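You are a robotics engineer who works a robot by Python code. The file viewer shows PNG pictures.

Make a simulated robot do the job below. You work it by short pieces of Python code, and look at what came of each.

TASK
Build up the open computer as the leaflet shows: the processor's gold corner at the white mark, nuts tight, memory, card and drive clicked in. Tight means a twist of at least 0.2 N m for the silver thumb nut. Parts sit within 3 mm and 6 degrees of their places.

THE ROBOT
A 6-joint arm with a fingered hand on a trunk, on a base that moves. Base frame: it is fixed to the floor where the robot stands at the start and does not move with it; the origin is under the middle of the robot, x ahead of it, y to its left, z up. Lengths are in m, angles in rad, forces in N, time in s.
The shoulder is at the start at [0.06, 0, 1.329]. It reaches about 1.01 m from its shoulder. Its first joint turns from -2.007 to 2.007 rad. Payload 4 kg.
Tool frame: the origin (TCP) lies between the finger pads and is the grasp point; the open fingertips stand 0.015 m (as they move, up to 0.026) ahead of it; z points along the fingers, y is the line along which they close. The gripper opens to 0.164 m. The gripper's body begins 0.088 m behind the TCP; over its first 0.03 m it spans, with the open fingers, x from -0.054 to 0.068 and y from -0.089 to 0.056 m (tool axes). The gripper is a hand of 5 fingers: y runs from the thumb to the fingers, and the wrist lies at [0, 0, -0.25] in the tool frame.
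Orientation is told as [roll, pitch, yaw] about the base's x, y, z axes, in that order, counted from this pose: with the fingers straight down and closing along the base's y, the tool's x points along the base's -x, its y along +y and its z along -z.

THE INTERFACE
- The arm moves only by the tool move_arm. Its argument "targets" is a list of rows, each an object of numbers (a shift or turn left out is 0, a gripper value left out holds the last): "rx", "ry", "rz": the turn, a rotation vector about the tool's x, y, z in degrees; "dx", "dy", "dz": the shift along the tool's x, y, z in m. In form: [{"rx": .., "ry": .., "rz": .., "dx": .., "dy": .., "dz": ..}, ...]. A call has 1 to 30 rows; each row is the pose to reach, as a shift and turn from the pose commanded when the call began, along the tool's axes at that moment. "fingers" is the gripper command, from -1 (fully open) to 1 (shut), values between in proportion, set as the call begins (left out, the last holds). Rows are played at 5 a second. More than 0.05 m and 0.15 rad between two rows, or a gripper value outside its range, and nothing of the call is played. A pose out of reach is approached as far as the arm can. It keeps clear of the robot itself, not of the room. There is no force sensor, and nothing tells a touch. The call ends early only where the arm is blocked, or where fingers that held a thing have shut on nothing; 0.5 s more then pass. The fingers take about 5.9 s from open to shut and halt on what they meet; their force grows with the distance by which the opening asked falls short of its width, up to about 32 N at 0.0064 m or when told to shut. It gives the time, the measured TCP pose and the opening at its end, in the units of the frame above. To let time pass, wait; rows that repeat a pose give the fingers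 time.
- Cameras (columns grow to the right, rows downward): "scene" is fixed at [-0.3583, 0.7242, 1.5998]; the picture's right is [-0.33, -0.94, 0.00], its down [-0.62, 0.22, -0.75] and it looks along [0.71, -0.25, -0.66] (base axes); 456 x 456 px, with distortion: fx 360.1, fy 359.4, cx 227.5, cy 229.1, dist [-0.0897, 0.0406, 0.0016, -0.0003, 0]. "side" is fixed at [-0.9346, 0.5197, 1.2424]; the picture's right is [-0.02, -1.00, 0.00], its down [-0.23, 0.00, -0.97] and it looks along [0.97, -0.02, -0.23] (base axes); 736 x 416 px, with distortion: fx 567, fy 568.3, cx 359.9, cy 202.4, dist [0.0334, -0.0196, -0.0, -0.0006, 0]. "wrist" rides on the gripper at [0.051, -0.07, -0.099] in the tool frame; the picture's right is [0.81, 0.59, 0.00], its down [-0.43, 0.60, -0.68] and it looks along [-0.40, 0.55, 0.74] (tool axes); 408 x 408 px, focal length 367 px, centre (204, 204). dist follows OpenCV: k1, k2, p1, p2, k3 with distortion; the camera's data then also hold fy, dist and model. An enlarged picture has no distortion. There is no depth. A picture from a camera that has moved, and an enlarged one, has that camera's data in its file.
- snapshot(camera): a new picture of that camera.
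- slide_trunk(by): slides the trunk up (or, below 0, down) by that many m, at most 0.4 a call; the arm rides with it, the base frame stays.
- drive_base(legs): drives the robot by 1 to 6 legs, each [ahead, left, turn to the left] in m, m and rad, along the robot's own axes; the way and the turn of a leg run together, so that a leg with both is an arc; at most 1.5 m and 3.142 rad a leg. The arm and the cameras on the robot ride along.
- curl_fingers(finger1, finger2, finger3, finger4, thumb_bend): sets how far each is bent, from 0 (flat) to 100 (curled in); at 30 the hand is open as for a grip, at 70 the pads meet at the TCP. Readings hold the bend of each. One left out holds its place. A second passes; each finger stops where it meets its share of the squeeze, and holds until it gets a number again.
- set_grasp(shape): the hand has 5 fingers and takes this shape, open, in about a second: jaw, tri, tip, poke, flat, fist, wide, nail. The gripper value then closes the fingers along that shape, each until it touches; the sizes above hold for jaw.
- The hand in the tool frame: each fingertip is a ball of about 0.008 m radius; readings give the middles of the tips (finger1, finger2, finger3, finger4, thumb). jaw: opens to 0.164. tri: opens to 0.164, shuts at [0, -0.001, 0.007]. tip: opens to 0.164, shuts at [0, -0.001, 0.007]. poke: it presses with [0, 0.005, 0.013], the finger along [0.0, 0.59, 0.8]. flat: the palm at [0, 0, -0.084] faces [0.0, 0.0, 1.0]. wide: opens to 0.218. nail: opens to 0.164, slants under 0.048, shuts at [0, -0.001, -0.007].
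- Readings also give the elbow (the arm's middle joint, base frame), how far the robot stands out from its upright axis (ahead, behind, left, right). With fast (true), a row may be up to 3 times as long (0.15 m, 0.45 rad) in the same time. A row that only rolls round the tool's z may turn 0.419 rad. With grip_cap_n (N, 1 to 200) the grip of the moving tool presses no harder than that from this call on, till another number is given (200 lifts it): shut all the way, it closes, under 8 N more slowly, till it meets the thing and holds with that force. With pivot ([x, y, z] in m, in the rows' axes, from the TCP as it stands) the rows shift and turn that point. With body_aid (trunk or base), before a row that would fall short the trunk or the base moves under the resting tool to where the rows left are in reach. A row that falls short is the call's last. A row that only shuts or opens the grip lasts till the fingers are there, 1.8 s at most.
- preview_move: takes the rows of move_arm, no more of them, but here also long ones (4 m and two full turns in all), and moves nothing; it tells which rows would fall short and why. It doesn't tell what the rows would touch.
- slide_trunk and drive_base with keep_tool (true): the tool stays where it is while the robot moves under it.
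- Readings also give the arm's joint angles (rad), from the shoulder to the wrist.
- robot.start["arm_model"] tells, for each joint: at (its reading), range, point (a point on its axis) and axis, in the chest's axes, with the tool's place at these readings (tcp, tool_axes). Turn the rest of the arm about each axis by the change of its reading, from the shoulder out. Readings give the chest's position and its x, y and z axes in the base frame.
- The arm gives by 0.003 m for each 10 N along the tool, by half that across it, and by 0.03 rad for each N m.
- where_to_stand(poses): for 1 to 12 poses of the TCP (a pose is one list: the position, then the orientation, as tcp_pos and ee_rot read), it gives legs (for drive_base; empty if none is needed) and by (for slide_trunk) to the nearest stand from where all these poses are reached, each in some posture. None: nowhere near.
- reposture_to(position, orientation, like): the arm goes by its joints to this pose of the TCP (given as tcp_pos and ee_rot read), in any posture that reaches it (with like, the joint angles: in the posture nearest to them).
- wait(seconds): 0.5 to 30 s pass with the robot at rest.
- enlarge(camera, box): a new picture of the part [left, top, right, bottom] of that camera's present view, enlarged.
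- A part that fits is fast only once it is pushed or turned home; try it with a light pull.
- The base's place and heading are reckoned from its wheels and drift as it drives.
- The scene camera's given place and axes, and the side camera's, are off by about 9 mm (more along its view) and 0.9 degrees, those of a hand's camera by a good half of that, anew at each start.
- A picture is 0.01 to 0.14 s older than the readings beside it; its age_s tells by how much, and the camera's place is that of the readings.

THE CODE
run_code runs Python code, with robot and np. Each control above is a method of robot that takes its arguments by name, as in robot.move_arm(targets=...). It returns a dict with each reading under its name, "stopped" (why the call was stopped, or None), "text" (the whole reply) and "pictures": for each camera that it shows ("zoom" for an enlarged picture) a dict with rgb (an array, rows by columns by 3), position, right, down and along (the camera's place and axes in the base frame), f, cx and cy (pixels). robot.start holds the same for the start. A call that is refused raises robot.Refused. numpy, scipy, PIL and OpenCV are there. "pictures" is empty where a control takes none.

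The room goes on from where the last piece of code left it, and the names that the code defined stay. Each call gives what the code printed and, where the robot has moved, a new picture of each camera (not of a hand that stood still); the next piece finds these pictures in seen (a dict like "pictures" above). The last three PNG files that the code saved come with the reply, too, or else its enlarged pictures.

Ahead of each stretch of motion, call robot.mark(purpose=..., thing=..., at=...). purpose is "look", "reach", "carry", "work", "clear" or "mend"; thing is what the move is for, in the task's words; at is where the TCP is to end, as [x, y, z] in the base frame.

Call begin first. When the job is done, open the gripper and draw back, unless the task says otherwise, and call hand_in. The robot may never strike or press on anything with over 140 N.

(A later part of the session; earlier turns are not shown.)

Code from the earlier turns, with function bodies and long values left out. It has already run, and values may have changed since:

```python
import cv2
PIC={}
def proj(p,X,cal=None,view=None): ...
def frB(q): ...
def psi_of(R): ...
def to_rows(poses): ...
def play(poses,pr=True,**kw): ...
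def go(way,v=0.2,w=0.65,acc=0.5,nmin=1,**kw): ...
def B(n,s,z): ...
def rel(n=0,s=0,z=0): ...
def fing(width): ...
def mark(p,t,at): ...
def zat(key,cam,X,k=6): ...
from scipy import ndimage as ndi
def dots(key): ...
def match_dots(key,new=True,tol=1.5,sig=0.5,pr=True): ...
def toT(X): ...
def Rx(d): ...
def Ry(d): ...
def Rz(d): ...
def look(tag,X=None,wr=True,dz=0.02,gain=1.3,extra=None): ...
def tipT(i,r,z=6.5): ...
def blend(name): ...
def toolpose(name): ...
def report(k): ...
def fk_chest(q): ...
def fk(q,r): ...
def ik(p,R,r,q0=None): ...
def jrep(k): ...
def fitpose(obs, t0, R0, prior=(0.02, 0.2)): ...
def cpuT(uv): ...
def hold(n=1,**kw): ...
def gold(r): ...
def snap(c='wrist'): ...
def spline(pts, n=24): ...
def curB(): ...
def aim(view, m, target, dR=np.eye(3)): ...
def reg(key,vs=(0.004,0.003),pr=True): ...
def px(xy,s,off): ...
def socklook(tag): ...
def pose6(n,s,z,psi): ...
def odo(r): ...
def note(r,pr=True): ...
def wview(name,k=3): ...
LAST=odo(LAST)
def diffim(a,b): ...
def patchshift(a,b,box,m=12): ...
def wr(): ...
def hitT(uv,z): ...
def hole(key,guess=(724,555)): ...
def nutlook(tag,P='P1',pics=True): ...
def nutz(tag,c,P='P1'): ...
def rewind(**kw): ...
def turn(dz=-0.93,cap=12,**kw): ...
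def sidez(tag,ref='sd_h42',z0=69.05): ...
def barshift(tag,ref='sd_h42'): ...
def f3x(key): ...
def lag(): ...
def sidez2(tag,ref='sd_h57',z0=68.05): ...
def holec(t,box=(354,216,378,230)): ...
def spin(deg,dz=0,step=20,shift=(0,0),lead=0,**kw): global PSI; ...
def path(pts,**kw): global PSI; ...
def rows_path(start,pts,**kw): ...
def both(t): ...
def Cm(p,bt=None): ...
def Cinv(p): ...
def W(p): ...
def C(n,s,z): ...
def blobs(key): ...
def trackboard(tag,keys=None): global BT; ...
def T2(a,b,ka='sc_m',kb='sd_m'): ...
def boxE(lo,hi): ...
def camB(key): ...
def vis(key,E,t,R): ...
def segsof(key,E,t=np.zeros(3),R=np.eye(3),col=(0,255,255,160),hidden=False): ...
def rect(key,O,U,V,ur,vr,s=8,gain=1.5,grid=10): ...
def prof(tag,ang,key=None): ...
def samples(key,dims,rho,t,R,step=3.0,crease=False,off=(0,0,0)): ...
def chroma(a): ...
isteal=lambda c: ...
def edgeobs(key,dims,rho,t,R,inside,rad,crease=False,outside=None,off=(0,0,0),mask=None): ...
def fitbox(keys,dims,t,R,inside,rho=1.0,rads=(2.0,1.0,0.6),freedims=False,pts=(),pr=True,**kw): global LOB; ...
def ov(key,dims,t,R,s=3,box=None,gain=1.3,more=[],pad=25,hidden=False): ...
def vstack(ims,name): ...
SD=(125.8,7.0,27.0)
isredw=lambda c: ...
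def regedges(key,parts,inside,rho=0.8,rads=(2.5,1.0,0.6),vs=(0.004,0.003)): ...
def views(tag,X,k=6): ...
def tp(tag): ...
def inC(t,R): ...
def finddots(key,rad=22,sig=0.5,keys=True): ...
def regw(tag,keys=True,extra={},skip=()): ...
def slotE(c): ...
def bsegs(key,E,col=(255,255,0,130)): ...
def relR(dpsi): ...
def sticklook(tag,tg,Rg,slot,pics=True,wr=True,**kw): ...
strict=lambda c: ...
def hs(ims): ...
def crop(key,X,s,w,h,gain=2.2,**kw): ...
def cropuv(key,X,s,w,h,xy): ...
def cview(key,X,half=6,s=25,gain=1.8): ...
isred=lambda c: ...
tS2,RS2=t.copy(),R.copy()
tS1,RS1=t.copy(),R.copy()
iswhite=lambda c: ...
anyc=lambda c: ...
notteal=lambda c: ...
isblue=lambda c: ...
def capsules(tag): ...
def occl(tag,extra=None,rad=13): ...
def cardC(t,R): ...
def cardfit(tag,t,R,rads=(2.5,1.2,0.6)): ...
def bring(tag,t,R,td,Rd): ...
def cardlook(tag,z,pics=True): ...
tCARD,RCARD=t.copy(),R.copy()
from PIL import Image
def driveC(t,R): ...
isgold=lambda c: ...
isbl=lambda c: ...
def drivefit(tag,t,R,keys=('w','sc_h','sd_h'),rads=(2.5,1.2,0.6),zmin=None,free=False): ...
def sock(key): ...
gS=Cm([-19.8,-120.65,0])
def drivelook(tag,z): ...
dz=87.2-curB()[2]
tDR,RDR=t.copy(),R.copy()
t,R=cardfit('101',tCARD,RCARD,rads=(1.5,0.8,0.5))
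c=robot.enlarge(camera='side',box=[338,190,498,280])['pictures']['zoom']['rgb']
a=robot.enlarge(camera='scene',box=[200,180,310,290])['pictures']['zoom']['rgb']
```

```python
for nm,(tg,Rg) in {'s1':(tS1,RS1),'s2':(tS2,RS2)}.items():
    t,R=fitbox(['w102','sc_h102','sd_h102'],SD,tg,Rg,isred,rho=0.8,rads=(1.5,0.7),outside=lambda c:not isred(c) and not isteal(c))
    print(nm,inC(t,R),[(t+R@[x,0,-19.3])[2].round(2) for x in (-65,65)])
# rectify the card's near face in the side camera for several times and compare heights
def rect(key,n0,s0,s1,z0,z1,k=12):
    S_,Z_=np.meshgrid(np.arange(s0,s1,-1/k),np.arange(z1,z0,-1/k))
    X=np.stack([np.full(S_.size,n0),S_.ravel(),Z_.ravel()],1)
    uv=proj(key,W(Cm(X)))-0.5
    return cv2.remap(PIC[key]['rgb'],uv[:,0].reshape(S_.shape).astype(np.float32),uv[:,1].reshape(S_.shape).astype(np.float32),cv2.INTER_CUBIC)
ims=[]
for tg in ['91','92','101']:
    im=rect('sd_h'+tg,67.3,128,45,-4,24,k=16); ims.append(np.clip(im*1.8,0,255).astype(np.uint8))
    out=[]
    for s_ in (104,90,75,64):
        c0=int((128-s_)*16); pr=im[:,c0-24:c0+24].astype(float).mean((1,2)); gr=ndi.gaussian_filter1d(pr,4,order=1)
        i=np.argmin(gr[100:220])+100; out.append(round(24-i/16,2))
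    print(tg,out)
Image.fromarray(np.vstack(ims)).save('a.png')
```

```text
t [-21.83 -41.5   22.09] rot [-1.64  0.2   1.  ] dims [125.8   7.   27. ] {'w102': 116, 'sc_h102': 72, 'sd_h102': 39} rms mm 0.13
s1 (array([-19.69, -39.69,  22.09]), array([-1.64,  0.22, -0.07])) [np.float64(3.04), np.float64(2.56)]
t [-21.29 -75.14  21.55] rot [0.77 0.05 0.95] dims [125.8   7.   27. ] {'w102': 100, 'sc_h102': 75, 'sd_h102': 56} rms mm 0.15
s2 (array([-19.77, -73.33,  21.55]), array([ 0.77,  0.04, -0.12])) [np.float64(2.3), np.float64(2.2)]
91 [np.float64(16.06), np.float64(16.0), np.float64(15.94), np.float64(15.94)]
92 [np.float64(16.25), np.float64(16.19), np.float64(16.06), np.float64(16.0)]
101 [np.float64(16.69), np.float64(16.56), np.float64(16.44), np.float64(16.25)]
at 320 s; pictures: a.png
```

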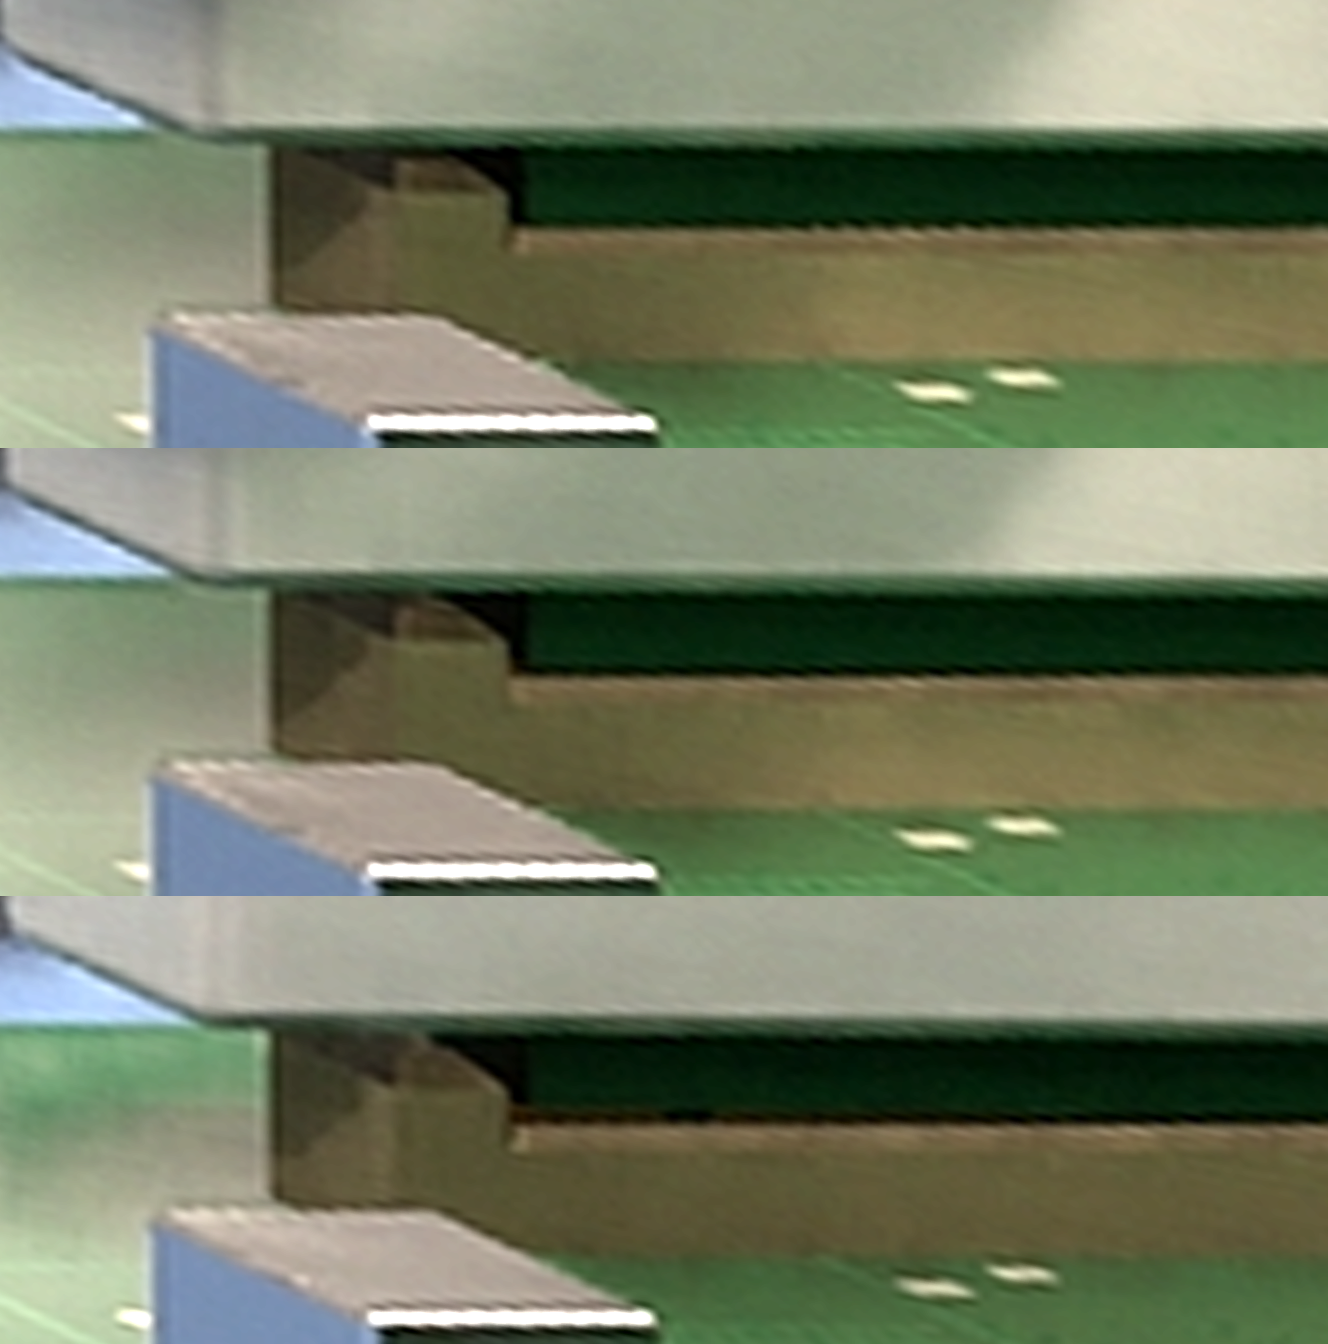

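```python
robot.wait(seconds=8)
views('103',(72,50,35)); regw('103',keys=False)
t,R=cardfit('103',tCARD,RCARD,rads=(1.5,0.8,0.5)); print('card',cardC(t,R))
views('104',(-20,-58,20)); regw('104',keys=False)
for nm,(tg,Rg) in {'s1':(tS1,RS1),'s2':(tS2,RS2)}.items():
    print('before',inC(tg,Rg))
    t,R=fitbox(['w104','sc_h104','sd_h104'],SD,tg,Rg,isred,rho=0.8,rads=(1.5,0.7),outside=lambda c:not isred(c) and not isteal(c))
    print(nm,inC(t,R),[(t+R@[x,0,-19.3])[2].round(2) for x in (-65,65)])
views('105',(gS[0],gS[1],45)); regw('105',keys=False)
t,R=drivefit('105',tDR,RDR,rads=(2,1.2,0.6,0.4),zmin=23); print('drive',driveC(t,R))
ims=[]
for tg in ['90','101','103']:
    im=rect('sd_h'+tg,67.3,128,45,-4,24,k=16); ims.append(np.clip(im*1.8,0,255).astype(np.uint8))
    out=[]
    for s_ in (104,90,75,64):
        c0=int((128-s_)*16); pr=im[:,c0-24:c0+24].astype(float).mean((1,2)); gr=ndi.gaussian_filter1d(pr,4,order=1)
        i=np.argmin(gr[100:220])+100; out.append(round(24-i/16,2))
    print(tg,out)
Image.fromarray(np.vstack(ims)).save('a.png')
```

```text
{'q0': [418.0, 177.5], 'q1': [429.5, 260.9], 'q2': [455.7, 203.6], 'q3': [459.7, 264.9], 'q4': [438.5, 339.9], 'q5': [532.7, 196.2], 'q10': [677.7, 432.1], 'q12': [740.3, 390.0], 'q14': [704.0, 483.2], 'q15': [776.8, 472.9], 'q16': [859.7, 394.3], 'q17': [845.4, 468.4], 'q18': [1053.9, 161.8], 'q19': [1022.1, 285.7], 'q20': [1102.1, 387.5], 'q22': [751.4, 578.4], 'q23': [863.3, 578.1], 'q24': [825.2, 650.1], 'q25': [840.5, 647.8], 'q26': [878.2, 601.6], 'q29': [638.0, 456.1], 'q33': [867.3, 469.0], 'q34': [860.8, 624.1]}
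w103 23 pts rms 0.58 [('q5', np.float64(2.6))]
w103 true [ -20.184 -121.401  237.932] psi 90.93 tilt [-0.779 -0.413] | true-cmd [-0.581 -0.472  0.732] rot [ 0.078 -0.253 -0.23 ] | true-read [-0.226 -0.577 -0.237]
t [71.43 49.55 39.45] rot [  0.34   0.36 -89.17] dims [129.8  16.   50. ] {'w103': 127, 'sc_h103': 128, 'sd_h103': 101} rms mm 0.16
card (array([75.26, 49.61, 39.45]), array([ 0.45,  0.01, -0.24]), [array([75.43, 92.19,  2.78]), array([75.07,  7.6 ,  2.12])])
{'q0': [418.0, 177.5], 'q1': [429.6, 261.0], 'q2': [455.7, 203.6], 'q3': [459.7, 265.0], 'q4': [438.5, 339.9], 'q5': [532.7, 196.2], 'q10': [677.7, 432.1], 'q12': [740.2, 389.9], 'q14': [704.0, 483.2], 'q15': [776.8, 473.0], 'q16': [859.8, 394.3], 'q17': [845.4, 468.4], 'q18': [1053.8, 161.8], 'q19': [1022.3, 285.7], 'q20': [1102.1, 387.5], 'q22': [751.4, 578.4], 'q23': [863.3, 578.1], 'q24': [825.2, 650.1], 'q25': [840.6, 647.9], 'q26': [878.2, 601.5], 'q29': [638.0, 456.1], 'q33': [867.3, 469.0], 'q34': [860.8, 624.2]}
w104 23 pts rms 0.59 [('q5', np.float64(2.7))]
w104 true [ -20.183 -121.387  237.942] psi 90.93 tilt [-0.78  -0.417] | true-cmd [-0.581 -0.458  0.742] rot [ 0.074 -0.253 -0.231] | true-read [-0.226 -0.564 -0.227]
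before (array([-19.78, -39.62,  21.81]), array([-1.41,  0.13, -0.09]))
t [-21.86 -41.5   22.09] rot [-1.67  0.2   1.01] dims [125.8   7.   27. ] {'w104': 116, 'sc_h104': 71, 'sd_h104': 39} rms mm 0.13
s1 (array([-19.71, -39.68,  22.09]), array([-1.66,  0.21, -0.06])) [np.float64(3.04), np.float64(2.55)]
before (array([-19.83, -73.28,  21.85]), array([ 0.71,  0.14, -0.3 ]))
t [-21.31 -75.13  21.55] rot [0.73 0.05 0.95] dims [125.8   7.   27. ] {'w104': 96, 'sc_h104': 74, 'sd_h104': 56} rms mm 0.15
s2 (array([-19.79, -73.32,  21.55]), array([ 0.73,  0.04, -0.12])) [np.float64(2.3), np.float64(2.2)]
{'q0': [418.0, 177.5], 'q1': [429.6, 261.0], 'q2': [455.7, 203.6], 'q3': [459.8, 265.0], 'q4': [438.5, 339.9], 'q5': [532.7, 196.2], 'q10': [677.8, 432.2], 'q12': [740.3, 390.0], 'q14': [704.0, 483.2], 'q15': [776.7, 472.8], 'q16': [859.7, 394.2], 'q17': [845.5, 468.5], 'q18': [1053.9, 161.8], 'q19': [1022.3, 285.7], 'q20': [1102.1, 387.5], 'q22': [751.3, 578.4], 'q23': [863.3, 578.1], 'q24': [825.3, 650.1], 'q25': [840.6, 647.9], 'q26': [878.2, 601.7], 'q29': [638.0, 456.1], 'q33': [867.3, 469.0], 'q34': [860.8, 624.2]}
w105 23 pts rms 0.58 [('q5', np.float64(2.7))]
w105 true [ -20.172 -121.388  237.937] psi 90.93 tilt [-0.782 -0.417] | true-cmd [-0.569 -0.458  0.737] rot [ 0.074 -0.25  -0.232] | true-read [-0.214 -0.564 -0.231]
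t [ -20.42 -121.72   52.31] rot [-0.18 -0.09  1.48] dims [70.1  9.4 99.2] {'w105': 62, 'sc_h105': 77, 'sd_h105': 78} rms mm 0.20
drive (array([ -19.77, -119.92,   52.31]), array([-0.18, -0.09,  0.42]), [array([ -54.59, -120.33,    2.26]), array([  15.21, -119.83,    2.36])])
90 [np.float64(15.94), np.float64(15.94), np.float64(15.88), np.float64(15.88)]
101 [np.float64(16.69), np.float64(16.56), np.float64(16.44), np.float64(16.25)]
103 [np.float64(16.69), np.float64(16.56), np.float64(16.44), np.float64(16.31)]
at 328 s; pictures: scene, wrist, side, a.png
```

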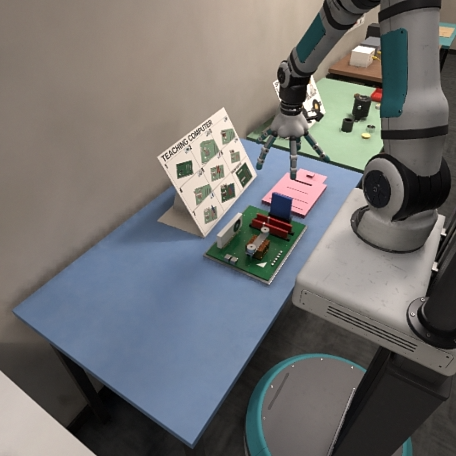

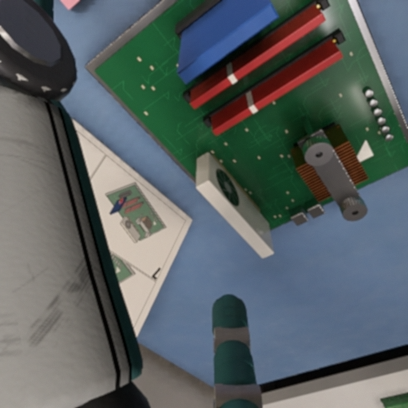

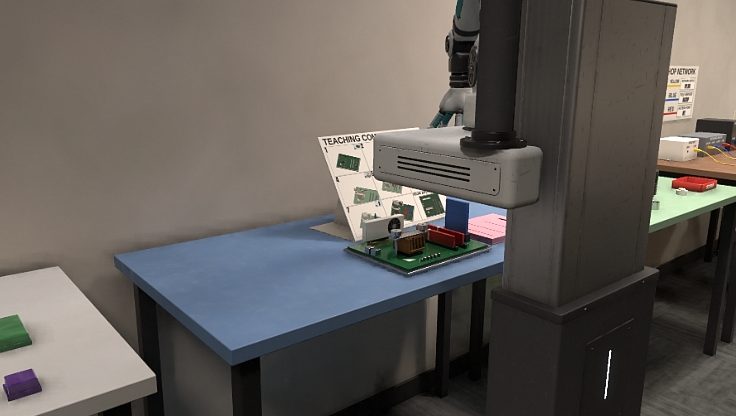

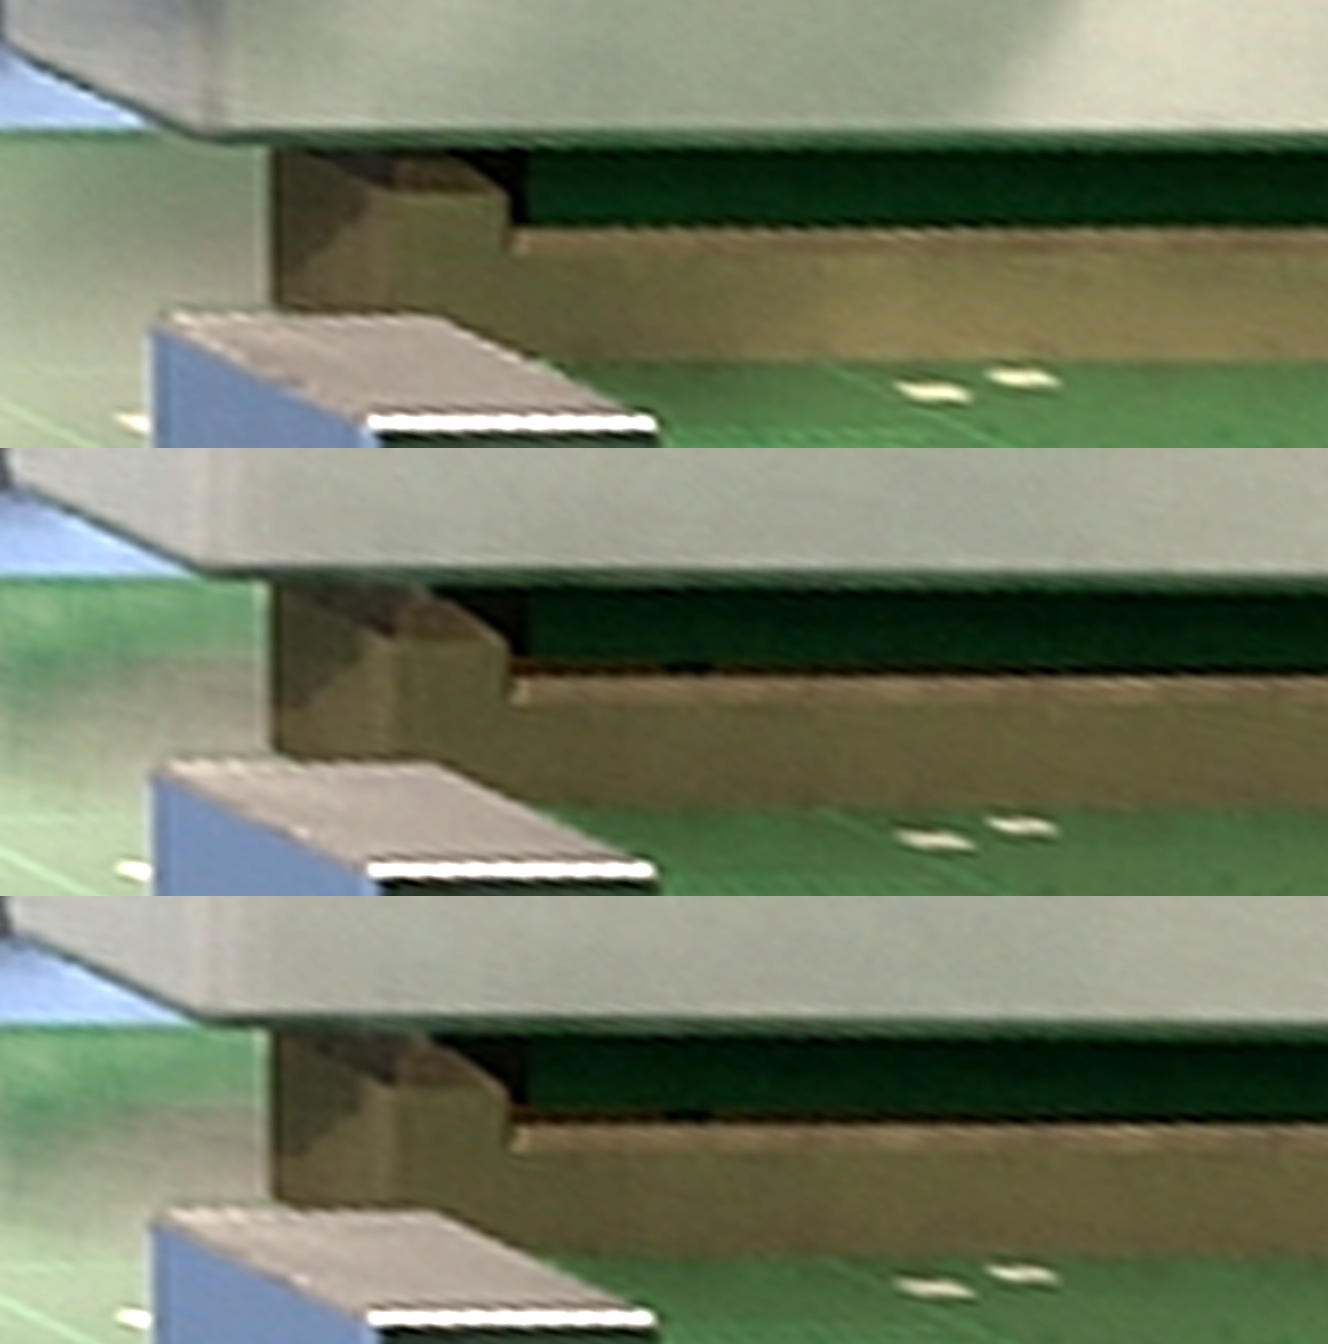

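Request:
hand_in()

```text
Handed in.
```

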